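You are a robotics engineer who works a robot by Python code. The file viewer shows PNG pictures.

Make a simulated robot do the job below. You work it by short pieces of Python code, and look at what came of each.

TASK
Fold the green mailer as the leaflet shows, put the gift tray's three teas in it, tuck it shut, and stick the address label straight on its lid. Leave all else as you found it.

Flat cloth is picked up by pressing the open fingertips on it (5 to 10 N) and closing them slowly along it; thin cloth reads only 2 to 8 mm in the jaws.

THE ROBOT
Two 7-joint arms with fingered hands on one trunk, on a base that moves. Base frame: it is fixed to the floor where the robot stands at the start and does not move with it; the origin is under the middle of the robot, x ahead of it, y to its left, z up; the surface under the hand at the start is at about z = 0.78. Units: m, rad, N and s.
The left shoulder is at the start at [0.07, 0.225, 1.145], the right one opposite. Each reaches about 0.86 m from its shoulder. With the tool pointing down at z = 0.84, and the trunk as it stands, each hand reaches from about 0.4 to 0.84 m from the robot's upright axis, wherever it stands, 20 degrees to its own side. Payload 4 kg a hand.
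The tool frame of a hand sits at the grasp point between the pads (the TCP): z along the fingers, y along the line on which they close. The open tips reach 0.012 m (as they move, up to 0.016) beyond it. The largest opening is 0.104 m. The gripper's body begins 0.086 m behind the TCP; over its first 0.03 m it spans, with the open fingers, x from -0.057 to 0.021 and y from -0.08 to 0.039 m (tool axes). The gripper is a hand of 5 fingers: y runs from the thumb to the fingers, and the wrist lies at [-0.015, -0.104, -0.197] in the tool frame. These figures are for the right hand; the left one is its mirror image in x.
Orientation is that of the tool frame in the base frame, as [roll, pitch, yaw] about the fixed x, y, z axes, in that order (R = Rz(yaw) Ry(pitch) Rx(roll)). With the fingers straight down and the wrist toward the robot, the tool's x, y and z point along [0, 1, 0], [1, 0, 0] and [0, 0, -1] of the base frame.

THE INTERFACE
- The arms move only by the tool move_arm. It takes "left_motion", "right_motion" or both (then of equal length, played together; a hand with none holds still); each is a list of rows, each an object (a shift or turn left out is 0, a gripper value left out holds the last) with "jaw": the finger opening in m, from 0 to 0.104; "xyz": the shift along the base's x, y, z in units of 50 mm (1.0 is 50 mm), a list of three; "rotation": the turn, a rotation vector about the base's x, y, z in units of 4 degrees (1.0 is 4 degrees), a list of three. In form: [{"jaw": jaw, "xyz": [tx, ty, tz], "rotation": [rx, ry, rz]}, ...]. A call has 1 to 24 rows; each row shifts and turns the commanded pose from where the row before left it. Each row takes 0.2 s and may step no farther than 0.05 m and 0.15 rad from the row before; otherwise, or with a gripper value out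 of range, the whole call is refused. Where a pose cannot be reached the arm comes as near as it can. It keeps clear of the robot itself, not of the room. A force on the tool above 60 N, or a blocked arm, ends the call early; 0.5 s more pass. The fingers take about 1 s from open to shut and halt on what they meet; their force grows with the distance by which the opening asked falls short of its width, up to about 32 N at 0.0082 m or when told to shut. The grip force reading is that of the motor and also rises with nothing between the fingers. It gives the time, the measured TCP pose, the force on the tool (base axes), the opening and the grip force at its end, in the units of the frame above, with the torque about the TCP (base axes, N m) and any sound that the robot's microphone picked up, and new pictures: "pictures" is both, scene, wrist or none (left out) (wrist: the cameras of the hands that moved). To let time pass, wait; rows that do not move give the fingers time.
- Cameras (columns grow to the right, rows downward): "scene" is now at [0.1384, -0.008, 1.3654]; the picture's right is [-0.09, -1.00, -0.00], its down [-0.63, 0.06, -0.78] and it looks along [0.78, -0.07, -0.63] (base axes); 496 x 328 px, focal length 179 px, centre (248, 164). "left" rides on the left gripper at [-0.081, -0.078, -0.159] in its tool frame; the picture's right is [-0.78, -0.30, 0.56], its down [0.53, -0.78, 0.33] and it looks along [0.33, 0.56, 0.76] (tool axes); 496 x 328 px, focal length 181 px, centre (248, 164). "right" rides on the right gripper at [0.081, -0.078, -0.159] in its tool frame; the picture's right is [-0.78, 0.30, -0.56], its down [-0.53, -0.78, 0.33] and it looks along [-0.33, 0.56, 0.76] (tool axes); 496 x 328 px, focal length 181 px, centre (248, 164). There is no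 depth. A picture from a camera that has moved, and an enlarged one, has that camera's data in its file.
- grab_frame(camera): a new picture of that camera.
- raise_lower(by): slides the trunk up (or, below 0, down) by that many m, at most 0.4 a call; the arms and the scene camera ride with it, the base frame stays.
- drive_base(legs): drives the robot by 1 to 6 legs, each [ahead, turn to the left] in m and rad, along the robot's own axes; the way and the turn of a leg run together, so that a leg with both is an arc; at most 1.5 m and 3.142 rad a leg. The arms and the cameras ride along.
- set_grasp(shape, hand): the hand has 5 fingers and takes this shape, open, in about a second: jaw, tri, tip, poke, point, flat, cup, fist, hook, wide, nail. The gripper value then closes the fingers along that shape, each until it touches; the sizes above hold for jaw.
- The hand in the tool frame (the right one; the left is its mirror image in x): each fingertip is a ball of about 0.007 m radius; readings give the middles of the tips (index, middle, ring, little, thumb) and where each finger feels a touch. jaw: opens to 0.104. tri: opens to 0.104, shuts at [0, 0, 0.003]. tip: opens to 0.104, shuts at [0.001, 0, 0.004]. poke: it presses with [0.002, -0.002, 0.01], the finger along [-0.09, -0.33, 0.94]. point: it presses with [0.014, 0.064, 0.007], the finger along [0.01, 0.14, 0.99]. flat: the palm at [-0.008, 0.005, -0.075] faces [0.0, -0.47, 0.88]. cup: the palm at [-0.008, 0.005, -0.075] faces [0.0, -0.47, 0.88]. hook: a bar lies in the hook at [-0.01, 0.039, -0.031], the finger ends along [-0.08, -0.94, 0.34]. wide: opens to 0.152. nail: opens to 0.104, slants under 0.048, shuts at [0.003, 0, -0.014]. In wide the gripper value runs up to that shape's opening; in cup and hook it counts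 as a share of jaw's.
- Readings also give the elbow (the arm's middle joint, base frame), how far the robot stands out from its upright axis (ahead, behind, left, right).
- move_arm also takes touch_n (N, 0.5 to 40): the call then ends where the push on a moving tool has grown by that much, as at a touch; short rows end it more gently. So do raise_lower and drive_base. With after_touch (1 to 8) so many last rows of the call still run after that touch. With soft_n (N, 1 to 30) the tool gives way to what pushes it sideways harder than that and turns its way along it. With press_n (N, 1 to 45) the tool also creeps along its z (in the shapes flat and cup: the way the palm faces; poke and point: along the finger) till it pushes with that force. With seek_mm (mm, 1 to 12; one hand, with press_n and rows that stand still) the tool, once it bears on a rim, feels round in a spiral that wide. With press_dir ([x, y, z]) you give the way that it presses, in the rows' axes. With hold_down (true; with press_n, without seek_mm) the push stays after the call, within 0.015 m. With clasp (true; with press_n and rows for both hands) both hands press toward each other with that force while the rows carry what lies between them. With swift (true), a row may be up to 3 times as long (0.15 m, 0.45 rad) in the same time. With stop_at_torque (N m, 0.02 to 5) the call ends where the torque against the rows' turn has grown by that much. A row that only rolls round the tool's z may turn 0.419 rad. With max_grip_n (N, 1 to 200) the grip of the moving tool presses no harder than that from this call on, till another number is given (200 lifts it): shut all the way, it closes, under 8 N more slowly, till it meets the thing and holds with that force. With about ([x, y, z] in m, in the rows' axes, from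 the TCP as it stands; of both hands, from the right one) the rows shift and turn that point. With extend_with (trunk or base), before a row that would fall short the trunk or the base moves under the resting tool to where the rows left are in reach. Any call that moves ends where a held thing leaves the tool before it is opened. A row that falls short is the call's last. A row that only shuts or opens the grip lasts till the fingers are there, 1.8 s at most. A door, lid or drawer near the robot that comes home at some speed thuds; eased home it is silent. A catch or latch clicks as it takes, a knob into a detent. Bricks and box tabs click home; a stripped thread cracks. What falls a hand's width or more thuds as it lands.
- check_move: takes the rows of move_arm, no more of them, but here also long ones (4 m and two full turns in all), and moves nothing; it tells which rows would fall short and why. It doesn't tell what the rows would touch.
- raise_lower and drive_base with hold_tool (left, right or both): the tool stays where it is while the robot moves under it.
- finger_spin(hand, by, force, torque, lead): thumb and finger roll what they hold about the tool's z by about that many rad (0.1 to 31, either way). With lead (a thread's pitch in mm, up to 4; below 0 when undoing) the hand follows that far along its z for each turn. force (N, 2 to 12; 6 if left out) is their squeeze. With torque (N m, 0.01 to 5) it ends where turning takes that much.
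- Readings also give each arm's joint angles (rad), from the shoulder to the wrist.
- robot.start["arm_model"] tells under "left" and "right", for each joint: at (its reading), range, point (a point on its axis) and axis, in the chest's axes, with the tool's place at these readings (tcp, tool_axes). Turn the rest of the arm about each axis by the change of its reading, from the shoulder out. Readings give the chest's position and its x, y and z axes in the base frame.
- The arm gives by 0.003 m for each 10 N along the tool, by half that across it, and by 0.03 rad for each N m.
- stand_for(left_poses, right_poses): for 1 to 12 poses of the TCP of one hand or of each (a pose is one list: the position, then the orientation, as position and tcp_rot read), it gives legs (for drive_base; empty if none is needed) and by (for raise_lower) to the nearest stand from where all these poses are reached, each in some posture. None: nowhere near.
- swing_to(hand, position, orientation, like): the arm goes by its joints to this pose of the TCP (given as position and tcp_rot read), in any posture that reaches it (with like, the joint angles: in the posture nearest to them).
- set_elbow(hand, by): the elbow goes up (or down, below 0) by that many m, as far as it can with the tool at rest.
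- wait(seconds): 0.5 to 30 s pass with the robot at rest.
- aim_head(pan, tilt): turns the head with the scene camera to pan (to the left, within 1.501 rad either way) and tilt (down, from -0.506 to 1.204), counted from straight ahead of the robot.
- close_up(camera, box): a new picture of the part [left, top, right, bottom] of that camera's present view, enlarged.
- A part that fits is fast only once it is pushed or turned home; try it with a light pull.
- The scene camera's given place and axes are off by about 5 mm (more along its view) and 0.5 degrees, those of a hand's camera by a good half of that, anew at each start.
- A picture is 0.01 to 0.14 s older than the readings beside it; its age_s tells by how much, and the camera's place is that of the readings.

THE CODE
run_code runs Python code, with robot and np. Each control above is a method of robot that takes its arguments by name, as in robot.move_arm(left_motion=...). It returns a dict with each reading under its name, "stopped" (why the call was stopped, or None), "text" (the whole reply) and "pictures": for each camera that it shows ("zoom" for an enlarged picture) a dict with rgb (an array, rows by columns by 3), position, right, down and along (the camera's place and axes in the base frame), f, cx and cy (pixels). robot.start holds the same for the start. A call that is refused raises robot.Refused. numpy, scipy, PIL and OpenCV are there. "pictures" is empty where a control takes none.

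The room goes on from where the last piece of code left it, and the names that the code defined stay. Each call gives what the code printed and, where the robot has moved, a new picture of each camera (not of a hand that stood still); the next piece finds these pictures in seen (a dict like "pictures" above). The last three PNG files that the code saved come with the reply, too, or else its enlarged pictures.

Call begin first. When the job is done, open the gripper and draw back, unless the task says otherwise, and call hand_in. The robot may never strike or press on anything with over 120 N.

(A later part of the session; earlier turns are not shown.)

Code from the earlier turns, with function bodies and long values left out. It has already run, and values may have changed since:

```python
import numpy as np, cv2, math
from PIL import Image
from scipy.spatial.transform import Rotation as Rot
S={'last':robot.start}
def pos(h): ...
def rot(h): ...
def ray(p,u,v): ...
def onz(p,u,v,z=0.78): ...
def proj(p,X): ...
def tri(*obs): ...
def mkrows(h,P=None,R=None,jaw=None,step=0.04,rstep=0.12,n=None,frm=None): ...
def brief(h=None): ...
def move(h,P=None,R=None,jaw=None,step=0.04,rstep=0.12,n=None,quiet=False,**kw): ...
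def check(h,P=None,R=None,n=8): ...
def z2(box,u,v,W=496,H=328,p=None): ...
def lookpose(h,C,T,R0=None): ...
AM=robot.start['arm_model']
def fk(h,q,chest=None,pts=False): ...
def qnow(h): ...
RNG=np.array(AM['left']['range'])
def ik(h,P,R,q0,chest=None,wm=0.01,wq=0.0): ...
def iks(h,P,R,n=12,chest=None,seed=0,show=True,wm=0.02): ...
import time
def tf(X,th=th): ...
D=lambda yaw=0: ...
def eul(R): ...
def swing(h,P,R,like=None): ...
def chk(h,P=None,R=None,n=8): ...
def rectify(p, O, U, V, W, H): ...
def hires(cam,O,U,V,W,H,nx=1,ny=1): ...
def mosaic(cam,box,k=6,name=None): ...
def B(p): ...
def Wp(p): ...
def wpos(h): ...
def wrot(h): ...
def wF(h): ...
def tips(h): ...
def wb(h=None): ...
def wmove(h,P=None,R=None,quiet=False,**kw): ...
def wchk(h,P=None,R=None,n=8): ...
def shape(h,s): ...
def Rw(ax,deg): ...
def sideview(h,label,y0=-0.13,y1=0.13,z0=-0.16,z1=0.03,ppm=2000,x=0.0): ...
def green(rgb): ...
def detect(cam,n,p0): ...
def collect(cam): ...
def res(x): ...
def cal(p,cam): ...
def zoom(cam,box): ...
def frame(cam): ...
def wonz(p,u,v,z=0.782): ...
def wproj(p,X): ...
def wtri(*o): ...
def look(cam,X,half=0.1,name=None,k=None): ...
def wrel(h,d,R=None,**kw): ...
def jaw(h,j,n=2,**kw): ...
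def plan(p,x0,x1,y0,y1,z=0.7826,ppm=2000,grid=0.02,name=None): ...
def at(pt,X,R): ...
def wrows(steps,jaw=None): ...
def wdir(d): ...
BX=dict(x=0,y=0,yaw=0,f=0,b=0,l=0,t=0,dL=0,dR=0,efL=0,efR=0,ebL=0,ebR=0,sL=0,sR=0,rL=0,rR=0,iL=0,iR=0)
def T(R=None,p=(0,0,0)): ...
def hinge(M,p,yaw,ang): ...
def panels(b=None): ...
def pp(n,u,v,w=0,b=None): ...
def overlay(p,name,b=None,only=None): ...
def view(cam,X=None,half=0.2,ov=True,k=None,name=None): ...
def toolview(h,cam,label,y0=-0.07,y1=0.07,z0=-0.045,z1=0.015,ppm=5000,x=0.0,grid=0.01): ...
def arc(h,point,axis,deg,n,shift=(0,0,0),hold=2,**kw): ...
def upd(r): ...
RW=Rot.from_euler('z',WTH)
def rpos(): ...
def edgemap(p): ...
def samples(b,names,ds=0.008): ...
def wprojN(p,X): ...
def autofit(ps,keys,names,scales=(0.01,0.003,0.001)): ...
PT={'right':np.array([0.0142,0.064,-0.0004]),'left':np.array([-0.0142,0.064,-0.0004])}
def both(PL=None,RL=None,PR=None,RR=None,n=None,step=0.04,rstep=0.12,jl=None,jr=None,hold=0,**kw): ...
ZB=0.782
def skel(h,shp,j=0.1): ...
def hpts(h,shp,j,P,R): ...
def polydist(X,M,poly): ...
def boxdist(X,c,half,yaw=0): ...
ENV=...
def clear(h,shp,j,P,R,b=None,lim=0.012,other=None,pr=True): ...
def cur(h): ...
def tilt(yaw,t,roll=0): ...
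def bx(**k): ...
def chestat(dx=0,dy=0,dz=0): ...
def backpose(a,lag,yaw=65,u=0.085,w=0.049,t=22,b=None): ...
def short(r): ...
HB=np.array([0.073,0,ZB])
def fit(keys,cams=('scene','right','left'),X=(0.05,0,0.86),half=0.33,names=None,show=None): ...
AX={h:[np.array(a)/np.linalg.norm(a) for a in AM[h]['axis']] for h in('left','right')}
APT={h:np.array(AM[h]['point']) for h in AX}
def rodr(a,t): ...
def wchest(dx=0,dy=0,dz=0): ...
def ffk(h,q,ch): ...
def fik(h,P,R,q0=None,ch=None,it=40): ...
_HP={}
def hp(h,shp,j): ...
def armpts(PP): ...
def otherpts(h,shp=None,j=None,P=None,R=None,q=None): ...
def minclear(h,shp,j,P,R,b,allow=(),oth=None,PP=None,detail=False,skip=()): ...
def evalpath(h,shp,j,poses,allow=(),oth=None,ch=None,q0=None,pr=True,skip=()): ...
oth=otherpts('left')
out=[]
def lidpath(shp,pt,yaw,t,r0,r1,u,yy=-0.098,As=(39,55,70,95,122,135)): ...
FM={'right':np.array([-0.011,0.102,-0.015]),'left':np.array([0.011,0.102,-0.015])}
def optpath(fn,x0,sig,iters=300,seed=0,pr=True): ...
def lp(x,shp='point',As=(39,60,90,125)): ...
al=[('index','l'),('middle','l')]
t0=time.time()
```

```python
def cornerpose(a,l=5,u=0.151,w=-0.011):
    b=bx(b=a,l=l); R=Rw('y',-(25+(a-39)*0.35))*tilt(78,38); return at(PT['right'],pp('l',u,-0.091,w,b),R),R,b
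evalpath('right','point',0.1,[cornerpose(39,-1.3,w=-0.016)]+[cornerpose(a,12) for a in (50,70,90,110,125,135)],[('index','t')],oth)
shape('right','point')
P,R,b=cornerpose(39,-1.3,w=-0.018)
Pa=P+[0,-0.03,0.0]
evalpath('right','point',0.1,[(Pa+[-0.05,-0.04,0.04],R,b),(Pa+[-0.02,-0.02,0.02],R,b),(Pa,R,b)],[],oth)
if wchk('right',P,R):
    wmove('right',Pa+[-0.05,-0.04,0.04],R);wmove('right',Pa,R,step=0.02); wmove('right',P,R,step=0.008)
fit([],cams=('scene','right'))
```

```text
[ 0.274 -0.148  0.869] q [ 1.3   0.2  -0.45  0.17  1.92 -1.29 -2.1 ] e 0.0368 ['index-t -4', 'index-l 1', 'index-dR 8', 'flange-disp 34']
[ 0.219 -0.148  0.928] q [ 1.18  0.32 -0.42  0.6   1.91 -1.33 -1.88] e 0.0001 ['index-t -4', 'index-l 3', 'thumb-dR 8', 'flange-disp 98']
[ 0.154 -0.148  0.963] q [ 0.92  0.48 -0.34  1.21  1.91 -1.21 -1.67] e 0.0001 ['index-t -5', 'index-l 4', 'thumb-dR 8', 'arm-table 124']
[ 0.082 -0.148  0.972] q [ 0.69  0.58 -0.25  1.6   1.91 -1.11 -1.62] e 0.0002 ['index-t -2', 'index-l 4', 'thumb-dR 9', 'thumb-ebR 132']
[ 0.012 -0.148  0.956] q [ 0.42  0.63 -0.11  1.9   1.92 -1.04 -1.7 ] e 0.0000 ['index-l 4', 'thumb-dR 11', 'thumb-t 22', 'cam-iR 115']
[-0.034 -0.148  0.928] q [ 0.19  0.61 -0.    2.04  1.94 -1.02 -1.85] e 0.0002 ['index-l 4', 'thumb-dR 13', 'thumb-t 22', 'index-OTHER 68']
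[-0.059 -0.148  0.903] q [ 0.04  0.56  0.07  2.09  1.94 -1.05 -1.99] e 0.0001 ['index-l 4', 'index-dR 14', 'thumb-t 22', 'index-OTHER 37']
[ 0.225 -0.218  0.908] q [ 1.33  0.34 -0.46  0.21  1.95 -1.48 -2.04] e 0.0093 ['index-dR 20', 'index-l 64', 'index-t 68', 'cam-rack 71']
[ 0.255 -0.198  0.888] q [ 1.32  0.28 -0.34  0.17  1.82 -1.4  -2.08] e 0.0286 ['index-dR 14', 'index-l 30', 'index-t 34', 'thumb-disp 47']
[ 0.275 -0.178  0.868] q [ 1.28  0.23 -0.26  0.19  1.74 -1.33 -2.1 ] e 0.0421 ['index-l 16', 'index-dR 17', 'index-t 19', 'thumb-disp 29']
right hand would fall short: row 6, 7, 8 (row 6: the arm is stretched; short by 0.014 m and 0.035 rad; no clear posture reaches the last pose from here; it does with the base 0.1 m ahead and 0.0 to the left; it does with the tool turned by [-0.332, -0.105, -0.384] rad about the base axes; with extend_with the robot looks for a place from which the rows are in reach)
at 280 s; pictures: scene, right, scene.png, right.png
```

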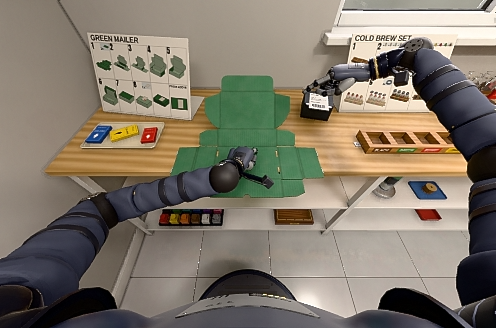

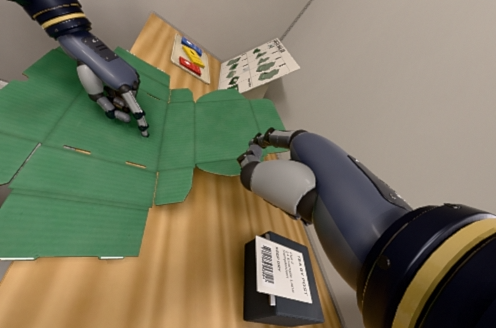

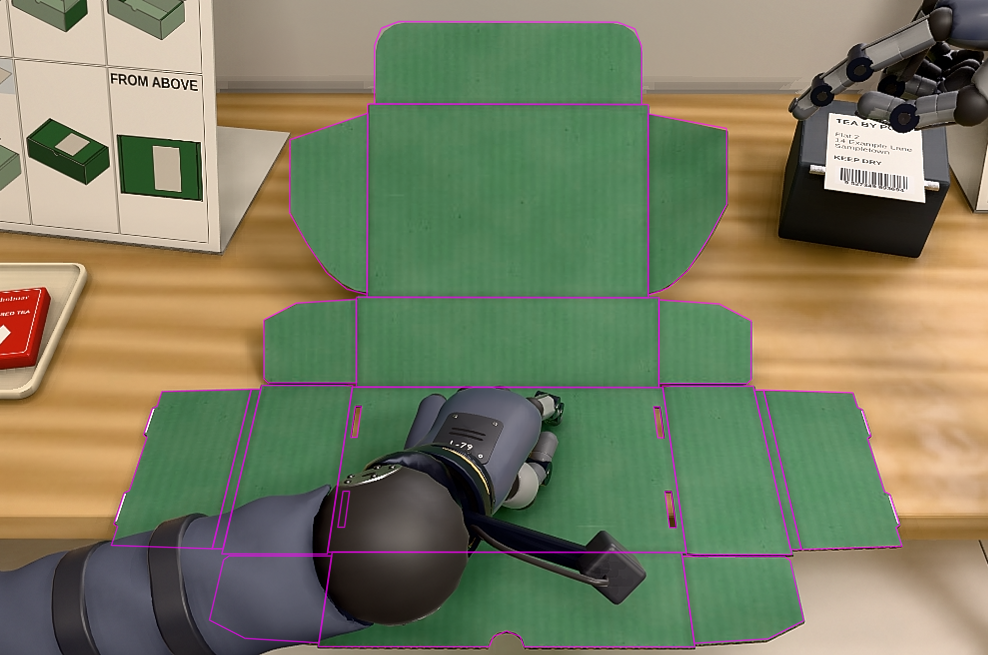

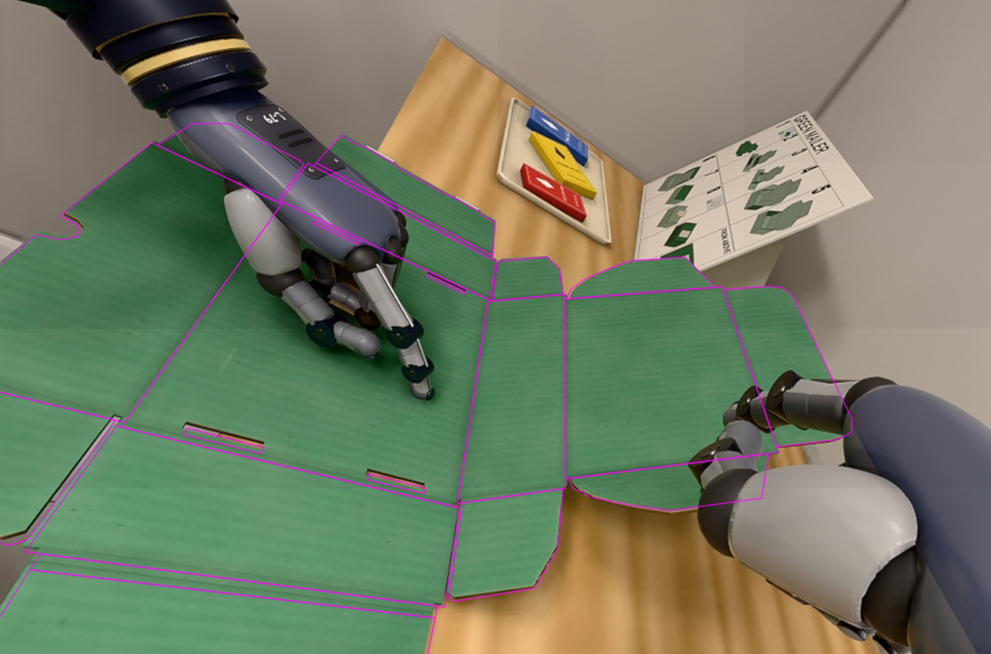

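```python
r=upd(robot.move_arm(left_motion=[{}]*4,press_n=4,press_dir=[0,0,-1]))
r=upd(robot.drive_base(legs=[[0.065,0]],hold_tool='both')); print(rpos(),r['stopped'])
r=upd(robot.move_arm(left_motion=[{}]*6,press_n=16,press_dir=[0,0,-1],hold_down=True)); wb(); print(tips('left')[0])
upd(robot.aim_head(pan=0,tilt=0.9))
fit(['x','y','yaw','b','l','dR'],show=[])
P,R,b=cornerpose(BX['b'],BX['l'],w=-0.019); Pa=P+[0,-0.028,0.0]
if wchk('right',P,R):
    wmove('right',Pa+[-0.05,-0.04,0.04],R);wmove('right',Pa,R,step=0.02); wmove('right',P,R,step=0.008)
fit([],cams=('scene','right'))
```

```text
(array([-0.4646, -0.0038]), np.float64(-0.2981705466209323)) None
left Wp [-0.021  -0.0067  0.766 ] y [ 0.92 -0.24  0.31] z [ 0.3  -0.1  -0.95] F [-3.8  2.4 13.1] gap 0.0 g 0.1 point q [ 0.75  0.48 -1.34  2.24 -0.04 -1.52  1.21]
right Wp [ 0.1189 -0.2492  0.9484] y [0.32 0.88 0.34] z [ 0.12  0.32 -0.94] F [-0.9 -0.3 -0.9] gap 0.0 g 0.1 point q [ 1.29  1.02 -1.05  1.46  2.14 -1.16 -0.9 ]
t 284.8 stopped: None ['left_touch: [[-0.0142, 0.0636, 0.0034], -, -, -, -]']
[ 0.036  -0.0362  0.7874]
{'x': -0.0031, 'y': -0.0039, 'yaw': -0.4934, 'b': 37.1205, 'l': -0.1219, 'dR': 23.5151} inliers 0.51
every row is in reach
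right Wp [ 0.2223 -0.2162  0.9055] y [-0.11  0.77  0.63] z [ 0.44  0.6  -0.66] F [-0.1 -0.6  0.2] gap 0.0 g 0.1 point q [ 1.08  0.67 -0.78  0.92  2.35 -1.23 -1.82]
t 287.6 stopped: None ['left_touch: [[-0.0133, 0.0616, 0.0045], -, -, -, -]']
right Wp [ 0.2769 -0.1772  0.8628] y [-0.11  0.77  0.63] z [ 0.44  0.6  -0.66] F [-0.1  0.8 -0.3] gap 0.0 g 0.1 point q [ 1.26  0.34 -0.83  0.28  2.33 -1.39 -2.08]
t 289.0 stopped: None ['left_touch: [[-0.0133, 0.0619, 0.0033], -, -, -, -]']
right Wp [ 0.2759 -0.1482  0.8638] y [-0.11  0.77  0.63] z [ 0.44  0.6  -0.67] F [-0.1 -0.3 -0.8] gap 0.0 g 0.0 point q [ 1.2   0.37 -0.82  0.48  2.31 -1.27 -2.  ]
t 290.3 stopped: None ['left_touch: [[-0.0144, 0.0609, 0.0029], -, -, -, -]']
at 290 s; pictures: scene, right, left.png, scene.png, right.png
```

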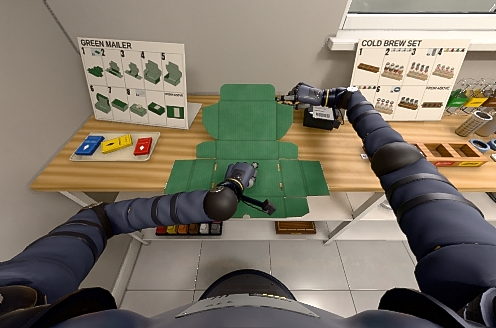

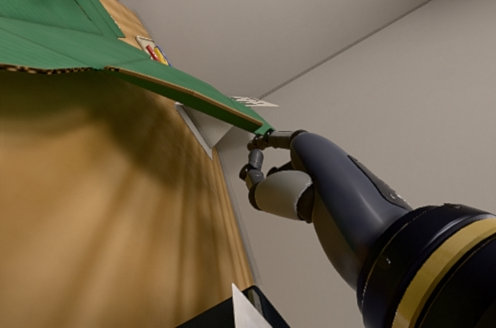

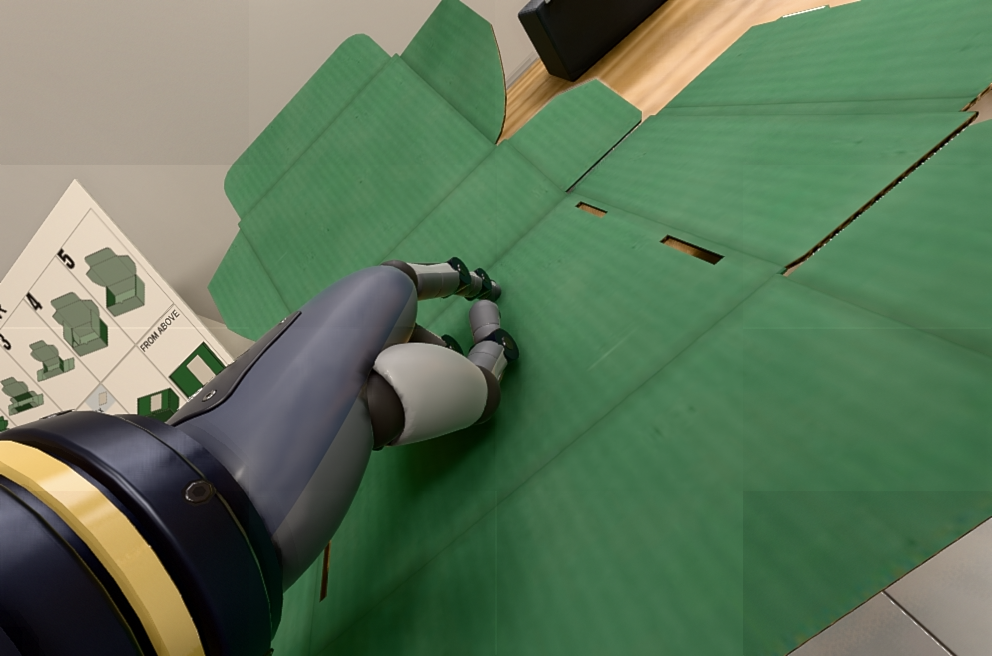

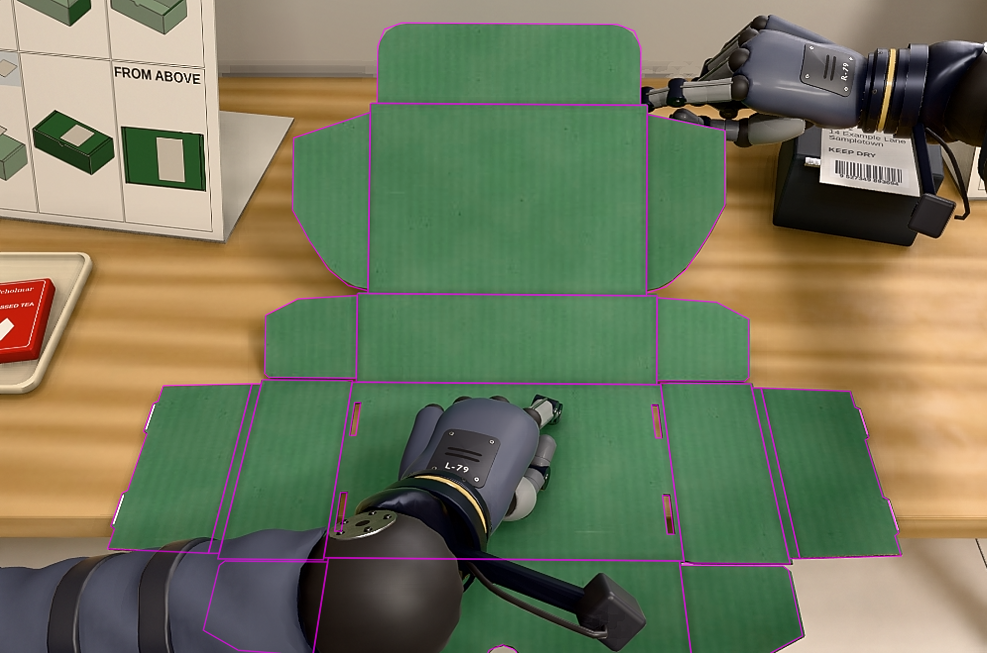

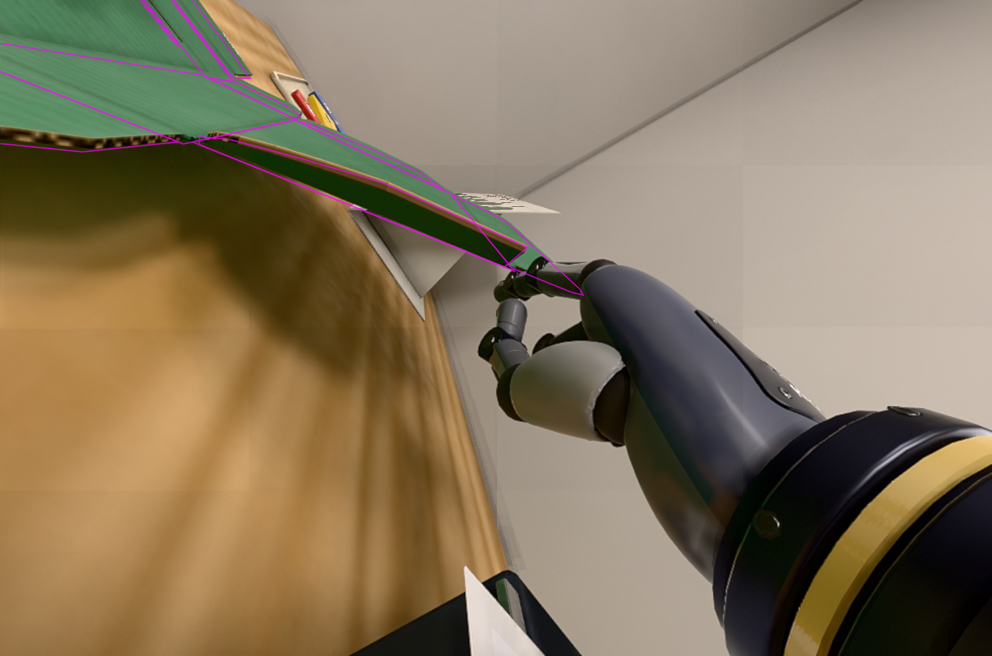

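```python
def pathrows(h,poses,step=0.012,rstep=0.08,jaws=None):
    frm=(pos(h),rot(h)); rows=[]
    for i,p in enumerate(poses):
        P,R=B(p[0]),RW*p[1]; rows+=mkrows(h,P,R,None if jaws is None else jaws[i],step,rstep,frm=frm); frm=(P,R)
    return rows
def wpath(h,poses,step=0.012,rstep=0.08,hold=0,jaws=None,quiet=False,**kw):
    rows=pathrows(h,poses,step,rstep,jaws)+[{}]*hold
    for i in range(0,len(rows),24):
        r=upd(robot.move_arm(**{h+'_motion':rows[i:i+24]},**kw))
        if r['stopped'] or short(r): print('!!',r['stopped'],short(r))
        if r['stopped']: break
    if not quiet: print(h,'P',np.round(wpos(h),4),'F',np.round(wF(h),1),'touch',S.get(h+'_touch'),'q',np.round(qnow(h),2))
    return r
wpath('right',[cornerpose(a,l,w=-0.012) for a,l in ((37,2),(42,8),(50,12),(60,12),(70,12))],hold=3)
wpath('right',[cornerpose(a,12) for a in (80,90,100)],hold=3)
BX.update(b=100,l=12,dR=23)
fit(['b','l','t','dR'],X=(0.03,0,0.9))
```

```text
right P [ 0.1524 -0.1495  0.9609] F [ 1.5 -1.3  0.4] touch [[0.0167, 0.0673, -0.0139], None, None, None, None] q [ 0.95  0.86 -0.76  1.54  2.34 -0.85 -1.72]
right P [ 0.042  -0.148   0.9668] F [ 0.6 -0.3  0.2] touch [[0.02, 0.0651, -0.0146], None, None, None, None] q [ 0.58  1.11 -0.56  2.02  2.43 -0.63 -1.91]
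{'b': 104.4349, 'l': 7.0729, 't': 0.532, 'dR': 22.8853} inliers 0.38
at 298 s; pictures: scene, right, scene.png, right.png, left.png
```

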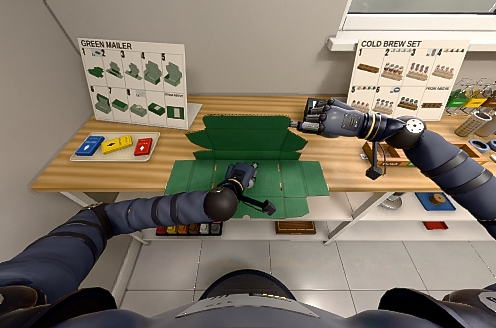

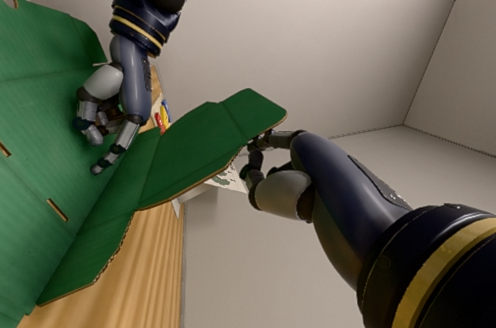

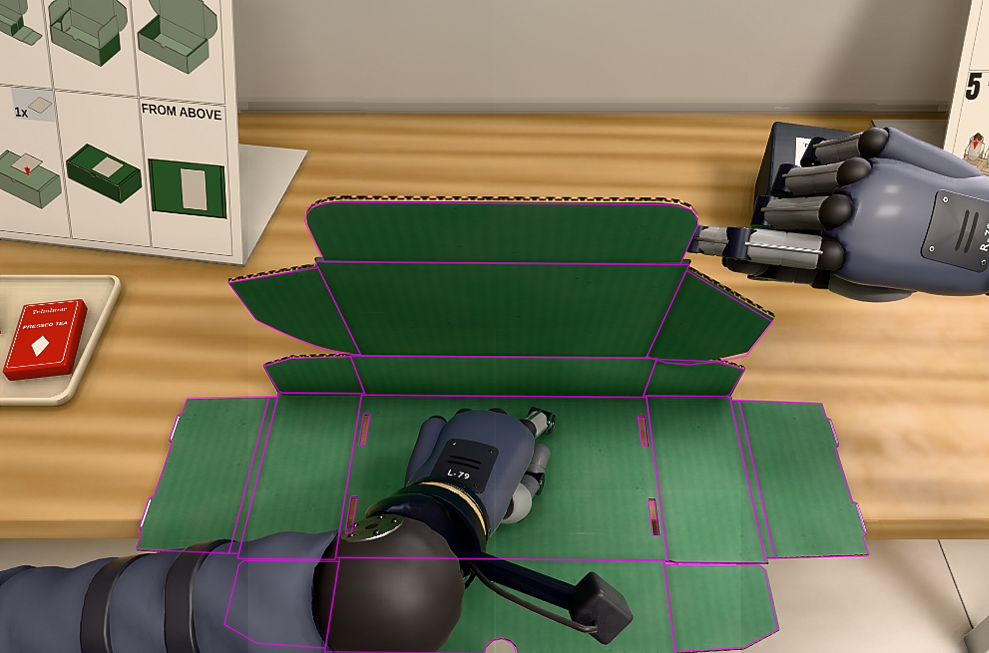

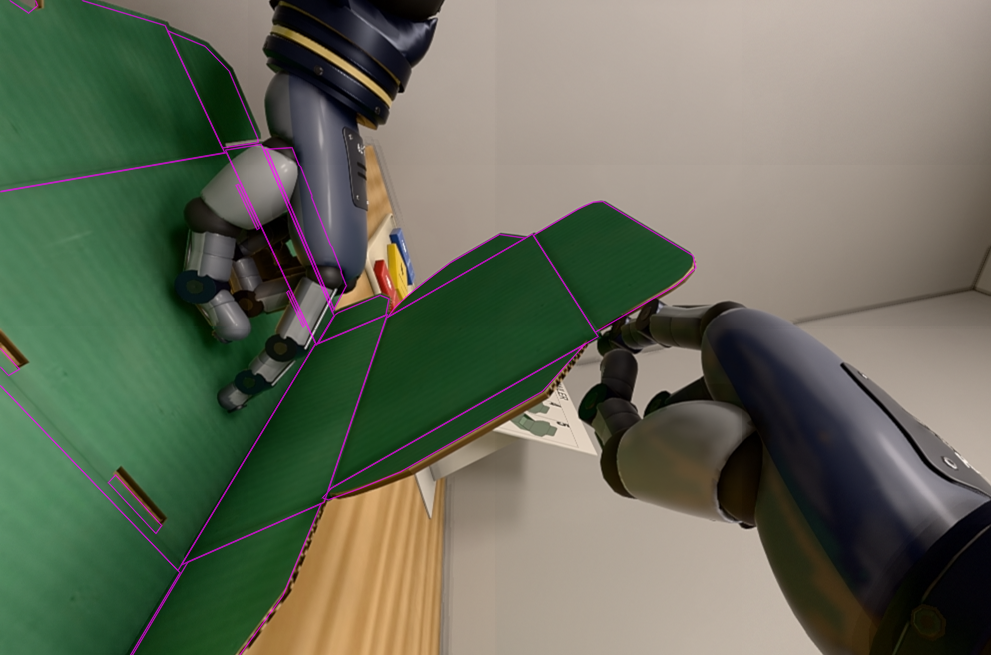

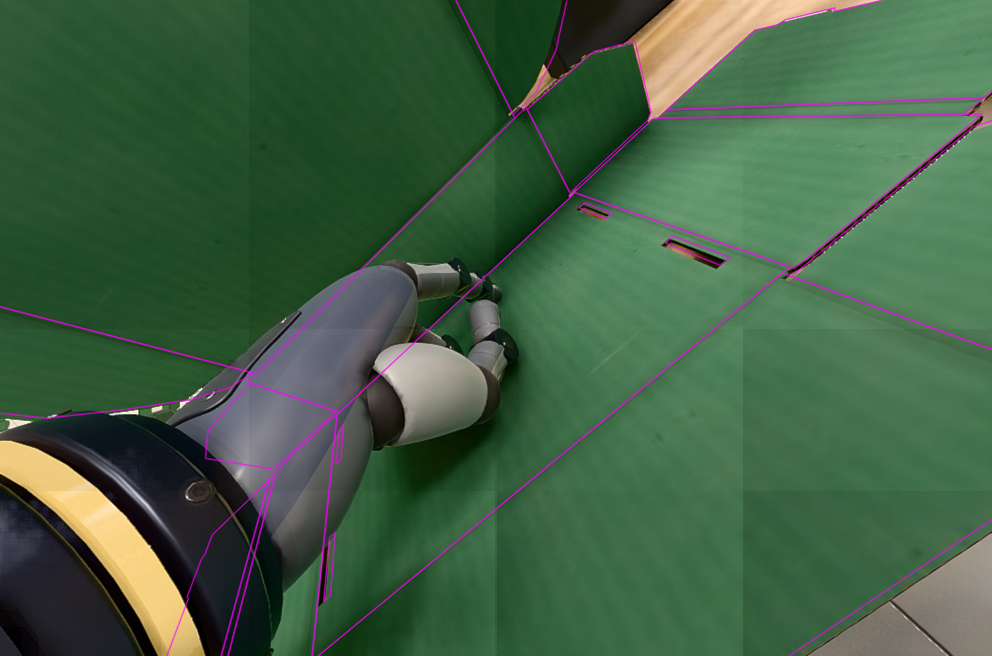

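```python
for a in (115,122,130,138): print(a,[('%s-%s %.0f'%(n,k,v*1000)) for v,n,k in minclear(*cur('left'),bx(b=a,l=7),[('index','base')],detail=True,skip=('base','table'))])
def cornerpose(a,l=7,u=0.151,w=-0.011):
    b=bx(b=a,l=l); R=Rw('y',-(25+(min(a,105)-39)*0.35))*tilt(78,38); return at(PT['right'],pp('l',u,-0.091,w,b),R),R,b
wpath('right',[cornerpose(a,7) for a in (110,116,122)],hold=8)
BX.update(b=122,l=7); fit(['b','l'],cams=('right',),X=(0.03,0,0.88))
Image.open('right.png').save('r0.png')
for a in (105,95,88,82,76,70):
    wpath('right',[cornerpose(a,0,w=-0.010)],hold=2)
    if not S.get('right_touch'): break
BX.update(b=a+2,l=0); fit(['b','l'],cams=('right','scene'),X=(0.03,0,0.88))
```

```text
115 ['index-b 17', 'index-l 21', 'thumb-f 31', 'palm-dL 65']
122 ['index-b 12', 'palm-l 13', 'thumb-f 31', 'flange-t 48']
130 ['palm-l -2', 'index-b 4', 'wrist-t 16', 'thumb-f 31']
138 ['wrist-t -22', 'palm-l -14', 'index-b -5', 'flange-dL 28']
right P [-0.0201 -0.1455  0.938 ] F [ 1.2 -0.4  0.9] touch [[0.0199, 0.0621, -0.014], None, None, None, None] q [ 0.17  1.18 -0.29  2.21  2.48 -0.56 -2.07]
{'b': 121.3899, 'l': 7.7105} inliers 0.40
right P [ 0.0559 -0.1474  0.9732] F [0.2 0.1 1.1] touch [[0.0204, 0.0651, -0.0183], None, None, None, None] q [ 0.57  1.03 -0.49  1.98  2.33 -0.68 -1.85]
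right P [ 0.0901 -0.147   0.9744] F [ 0.2 -0.3  1.6] touch None q [ 0.71  0.96 -0.57  1.83  2.31 -0.76 -1.8 ]
{'b': 96.355, 'l': 1.1968} inliers 0.43
at 304 s; pictures: scene, right, r0.png, right.png, scene.png
```

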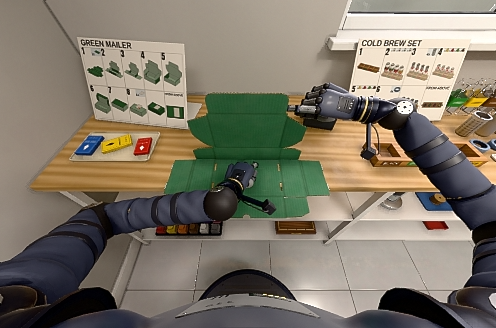

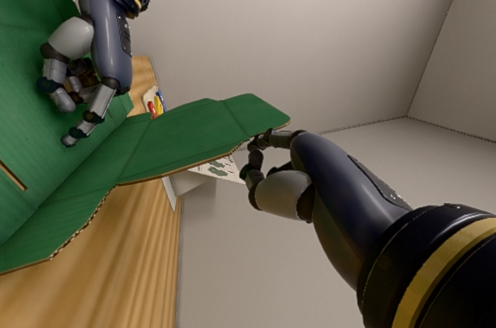

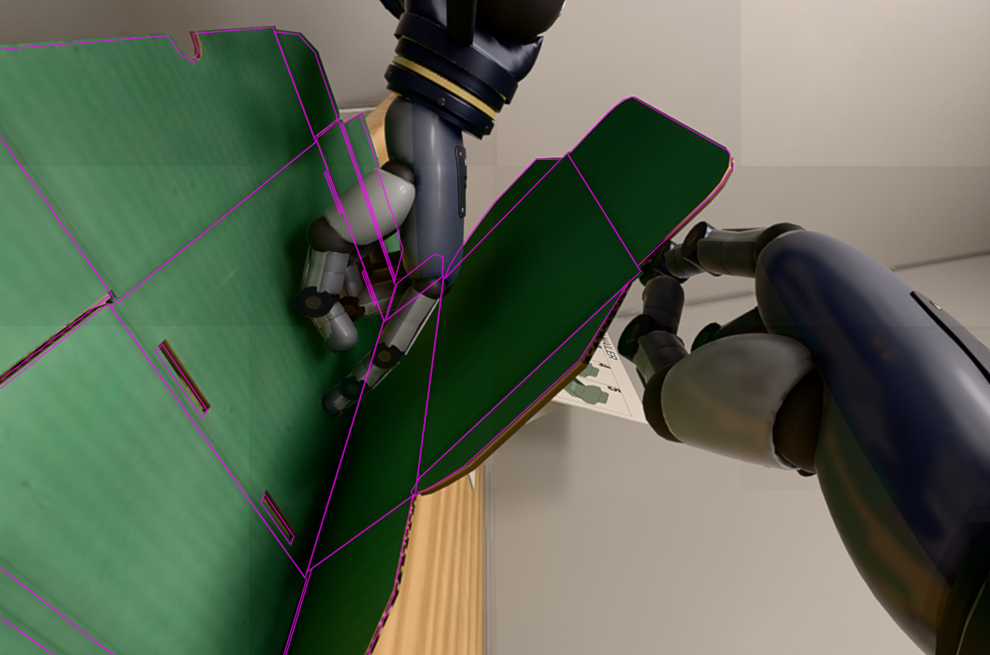

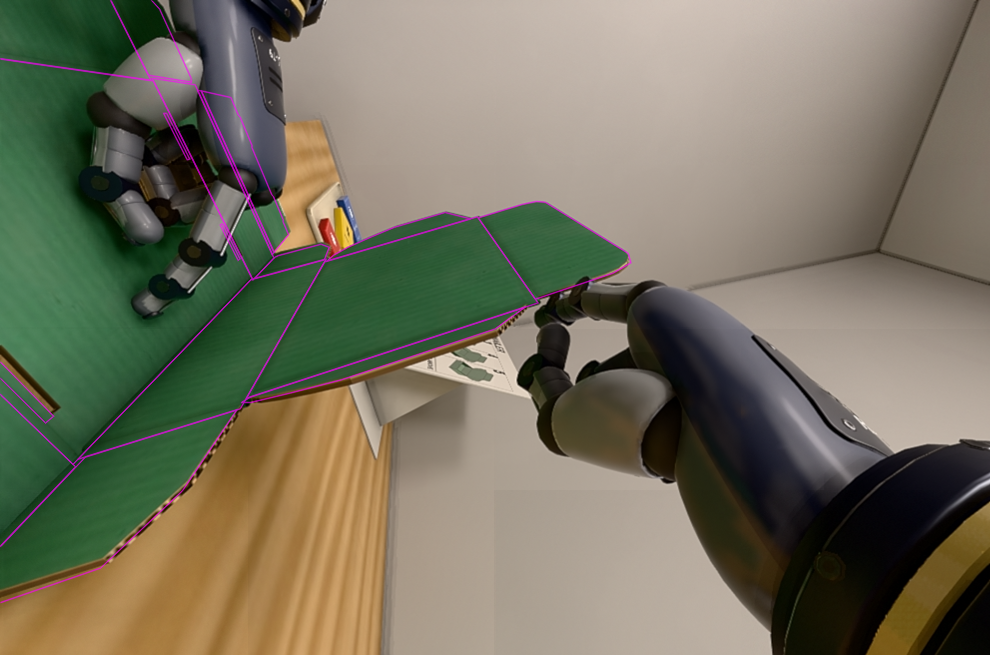

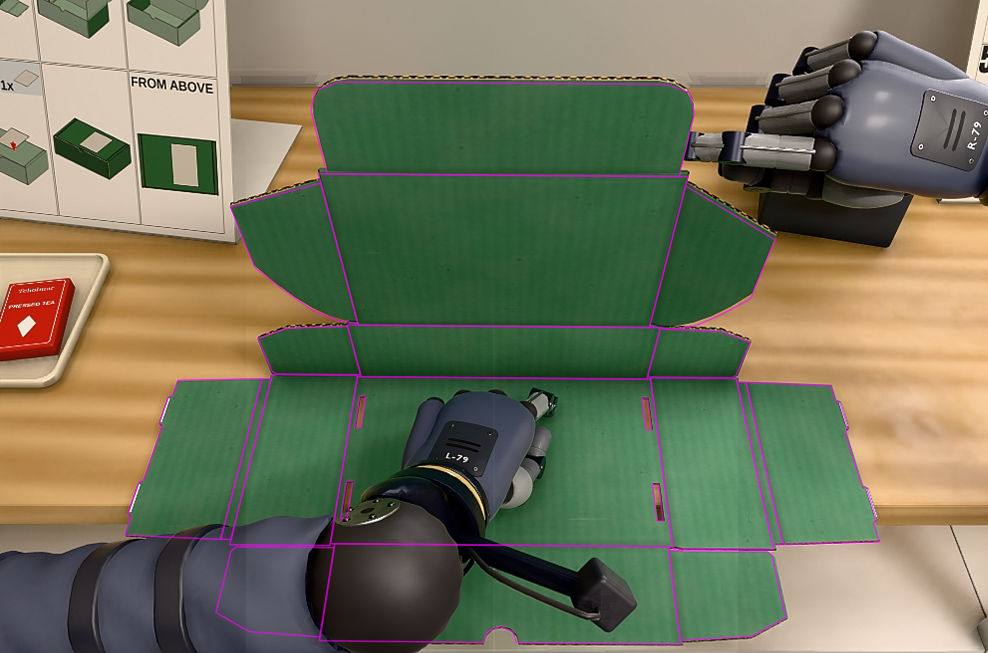

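```python
wrel('right',[0.02,-0.07,0.0])
wmove('right',[-0.02,-0.28,0.95],tilt(60,15))
fit(['b','l','dR'],cams=('right','scene'),X=(0.03,0,0.88),show=[])
upd(robot.wait(seconds=20))
fit(['b','l','dR'],cams=('right','scene'),X=(0.03,0,0.88))
```

```text
right Wp [ 0.1085 -0.2181  0.9732] y [-0.33  0.77  0.55] z [ 0.64  0.61 -0.46] F [ 0.5  0.4 -0.4] gap 0.096 g 0.0 point q [ 0.68  0.99 -0.47  1.65  2.44 -0.97 -1.94]
t 304.9 stopped: None ['left_touch: [[-0.0137, 0.0612, 0.0039], -, -, -, -]']
right Wp [-0.0154 -0.2797  0.951 ] y [0.49 0.83 0.25] z [ 0.12  0.22 -0.97] F [-0.1  0.3  0.2] gap 0.096 g 0.1 point q [ 0.87  1.46 -0.66  2.04  2.06 -1.01 -0.58]
t 307.1 stopped: None ['left_touch: [[-0.0136, 0.0607, 0.0027], -, -, -, -]']
{'b': 85.564, 'l': -0.6574, 'dR': 22.7155} inliers 0.59
{'b': 85.7719, 'l': -0.9089, 'dR': 22.8094} inliers 0.59
at 327 s; pictures: scene, right, left, right.png, scene.png
```

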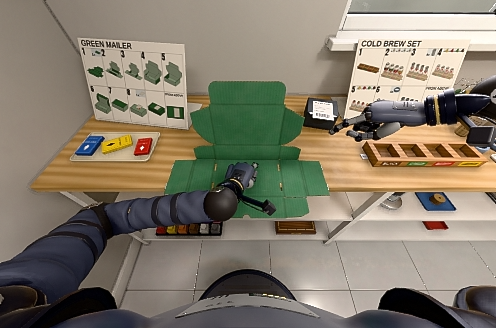

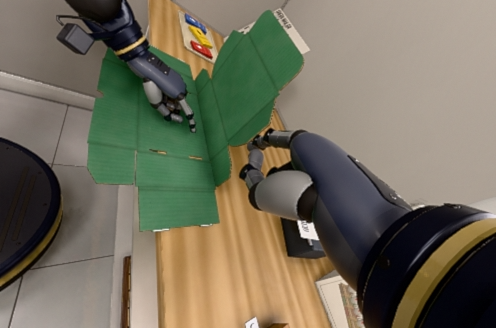

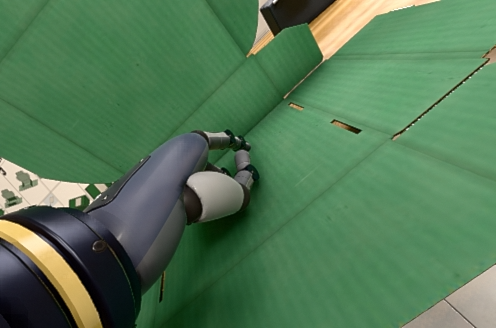

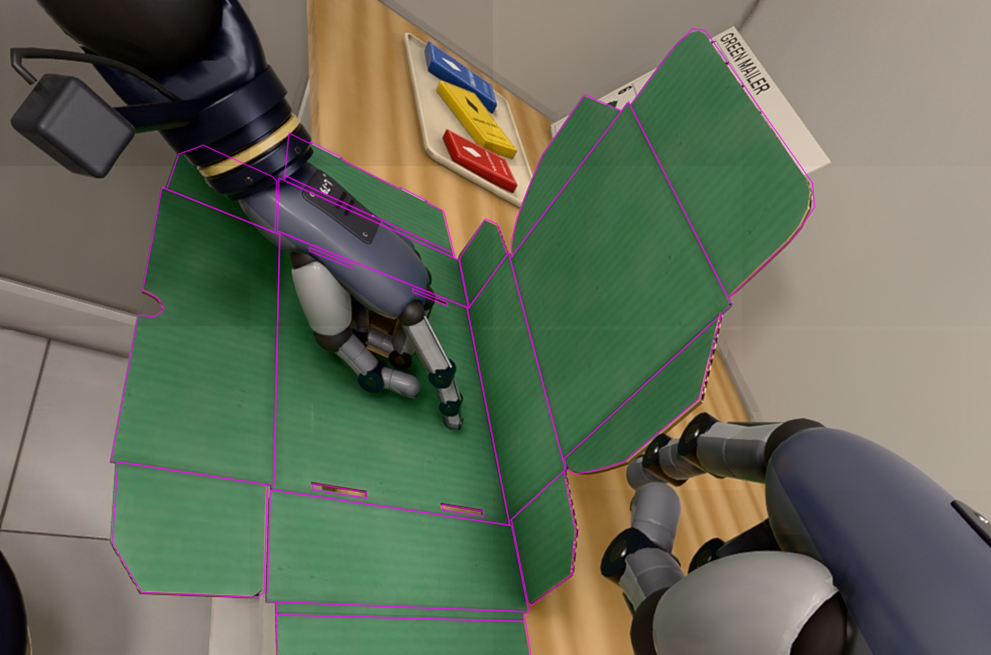

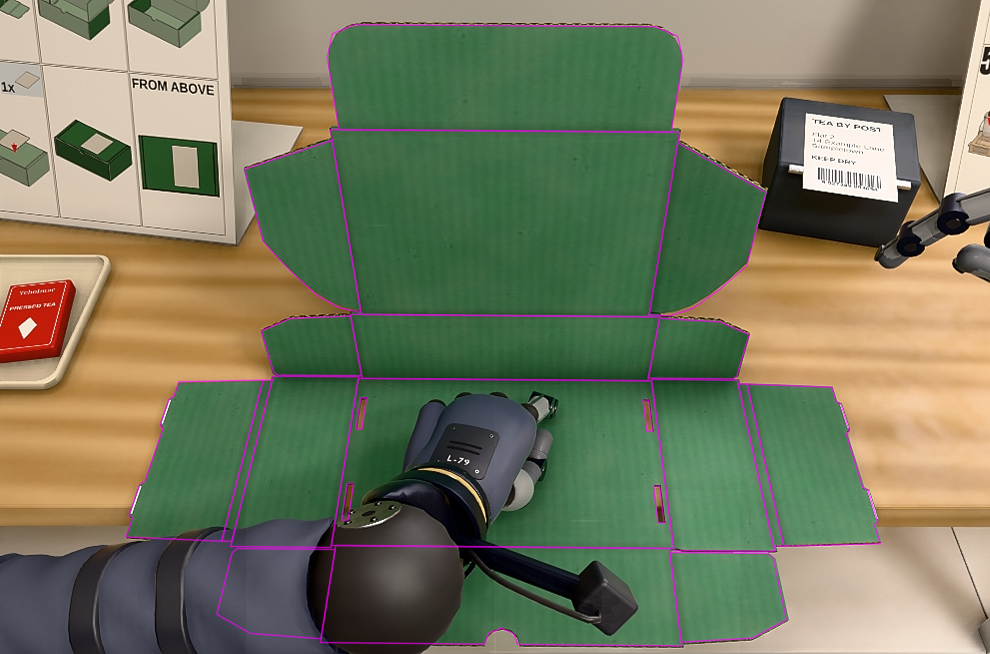

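```python
wmove('left',wpos('left')+[-0.02,0,0.04],step=0.01)
wmove('left',[-0.08,0.1,0.9],tilt(-50,10))
r=upd(robot.drive_base(legs=[[-0.13,0]],hold_tool='both')); print(rpos(),r['stopped'])
upd(robot.aim_head(pan=0,tilt=0.85))
fit(['x','y','yaw','b','l','dR'],show=['scene'])
RLh=tilt(-70,8); PLh=at(PT['left'],pp('base',0.0,0.025,0.006),RLh)
evalpath('left','point',0.1,[(PLh,RLh,bx(f=0)),(PLh,RLh,bx(f=130))],[('index','base'),('index','table')])
oth=otherpts('left','point',0.1,PLh,RLh)
def frontpose(a,yaw=35,t=58,u=0.052,y=0.035,w=-0.0105):
    b=bx(f=a); R=tilt(yaw,t-max(0,a-80)*0.5); return at(PT['right'],pp('f',u,y,w,b),R),R,b
evalpath('right','point',0.1,[frontpose(a) for a in (0,20,45,70,90,110,127)],[('index','f')],oth)
```

```text
left Wp [-0.0403 -0.0075  0.7978] y [ 0.93 -0.25  0.28] z [ 0.27 -0.08 -0.96] F [ 0.4 -0.3  0.2] gap 0.096 g 0.3 point q [ 0.78  0.43 -1.29  2.33  0.04 -1.67  1.17]
t 328.5 stopped: None []
left Wp [-0.0578  0.0548  0.8534] y [ 0.8  -0.55  0.22] z [ 0.18 -0.12 -0.98] F [-0.7  0.3 -0.5] gap 0.096 g 0.0 point q [ 0.9   0.79 -1.08  2.51  0.59 -1.37  0.89]
t 329.8 stopped: None ['left hand out of reach, approached as far as the arm can: row 4 (row 4: joint 4 at its end (1 is at the shoulder); short by 0.018 m and 0.07 rad)']
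(array([-0.597 , -0.0075]), np.float64(0.10289990997064435)) None
{'x': -0.0095, 'y': -0.0012, 'yaw': -1.6458, 'b': 83.2252, 'l': 1.3001, 'dR': 22.3688} inliers 0.56
[-0.017  0.088  0.779] q [ 1.09  0.69 -1.17  1.53  1.61 -0.94 -0.59] e 0.0000 ['thumb-base 20', 'thumb-table 22', 'middle-sL 29', 'palm-l 38']
[-0.017  0.088  0.779] q [ 1.09  0.69 -1.17  1.53  1.61 -0.94 -0.59] e 0.0000 ['thumb-f -12', 'thumb-efL -4', 'thumb-base 20', 'thumb-table 22']
[-0.156 -0.063  0.717] q [-0.17  0.6  -0.65  1.97  0.97  0.25 -0.61] e 0.0001 ['index-f -6', 'ring-efR 11', 'index-base 45', 'little-sR 64']
[-0.156 -0.063  0.735] q [-0.21  0.57 -0.58  2.03  0.99  0.17 -0.66] e 0.0001 ['index-f -2', 'ring-efR 17', 'index-base 45', 'little-sR 61']
[-0.148 -0.064  0.757] q [-0.22  0.52 -0.49  2.08  1.02  0.06 -0.7 ] e 0.0002 ['ring-f 22', 'ring-efR 23', 'index-base 45', 'little-sR 55']
[-0.131 -0.064  0.773] q [-0.2   0.45 -0.43  2.09  1.03 -0.05 -0.71] e 0.0001 ['ring-f 22', 'little-efR 23', 'index-base 46', 'little-sR 46']
[-0.118 -0.067  0.783] q [-0.22  0.25 -0.25  2.14  0.93 -0.38 -0.7 ] e 0.0003 ['ring-f 19', 'little-efR 20', 'little-sR 41', 'ring-base 41']
[-0.107 -0.073  0.791] q [-0.13  0.09 -0.14  2.2   0.69 -0.77 -0.54] e 0.0001 ['ring-f 19', 'little-efR 21', 'ring-sR 38', 'ring-base 39']
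[-0.096 -0.077  0.793] q [-0.02  0.07 -0.14  2.21  0.55 -1.01 -0.4 ] e 0.0002 ['ring-f 21', 'little-efR 24', 'middle-base 36', 'ring-sR 38']
at 334 s; pictures: scene, left, right.png, left.png, scene.png
```

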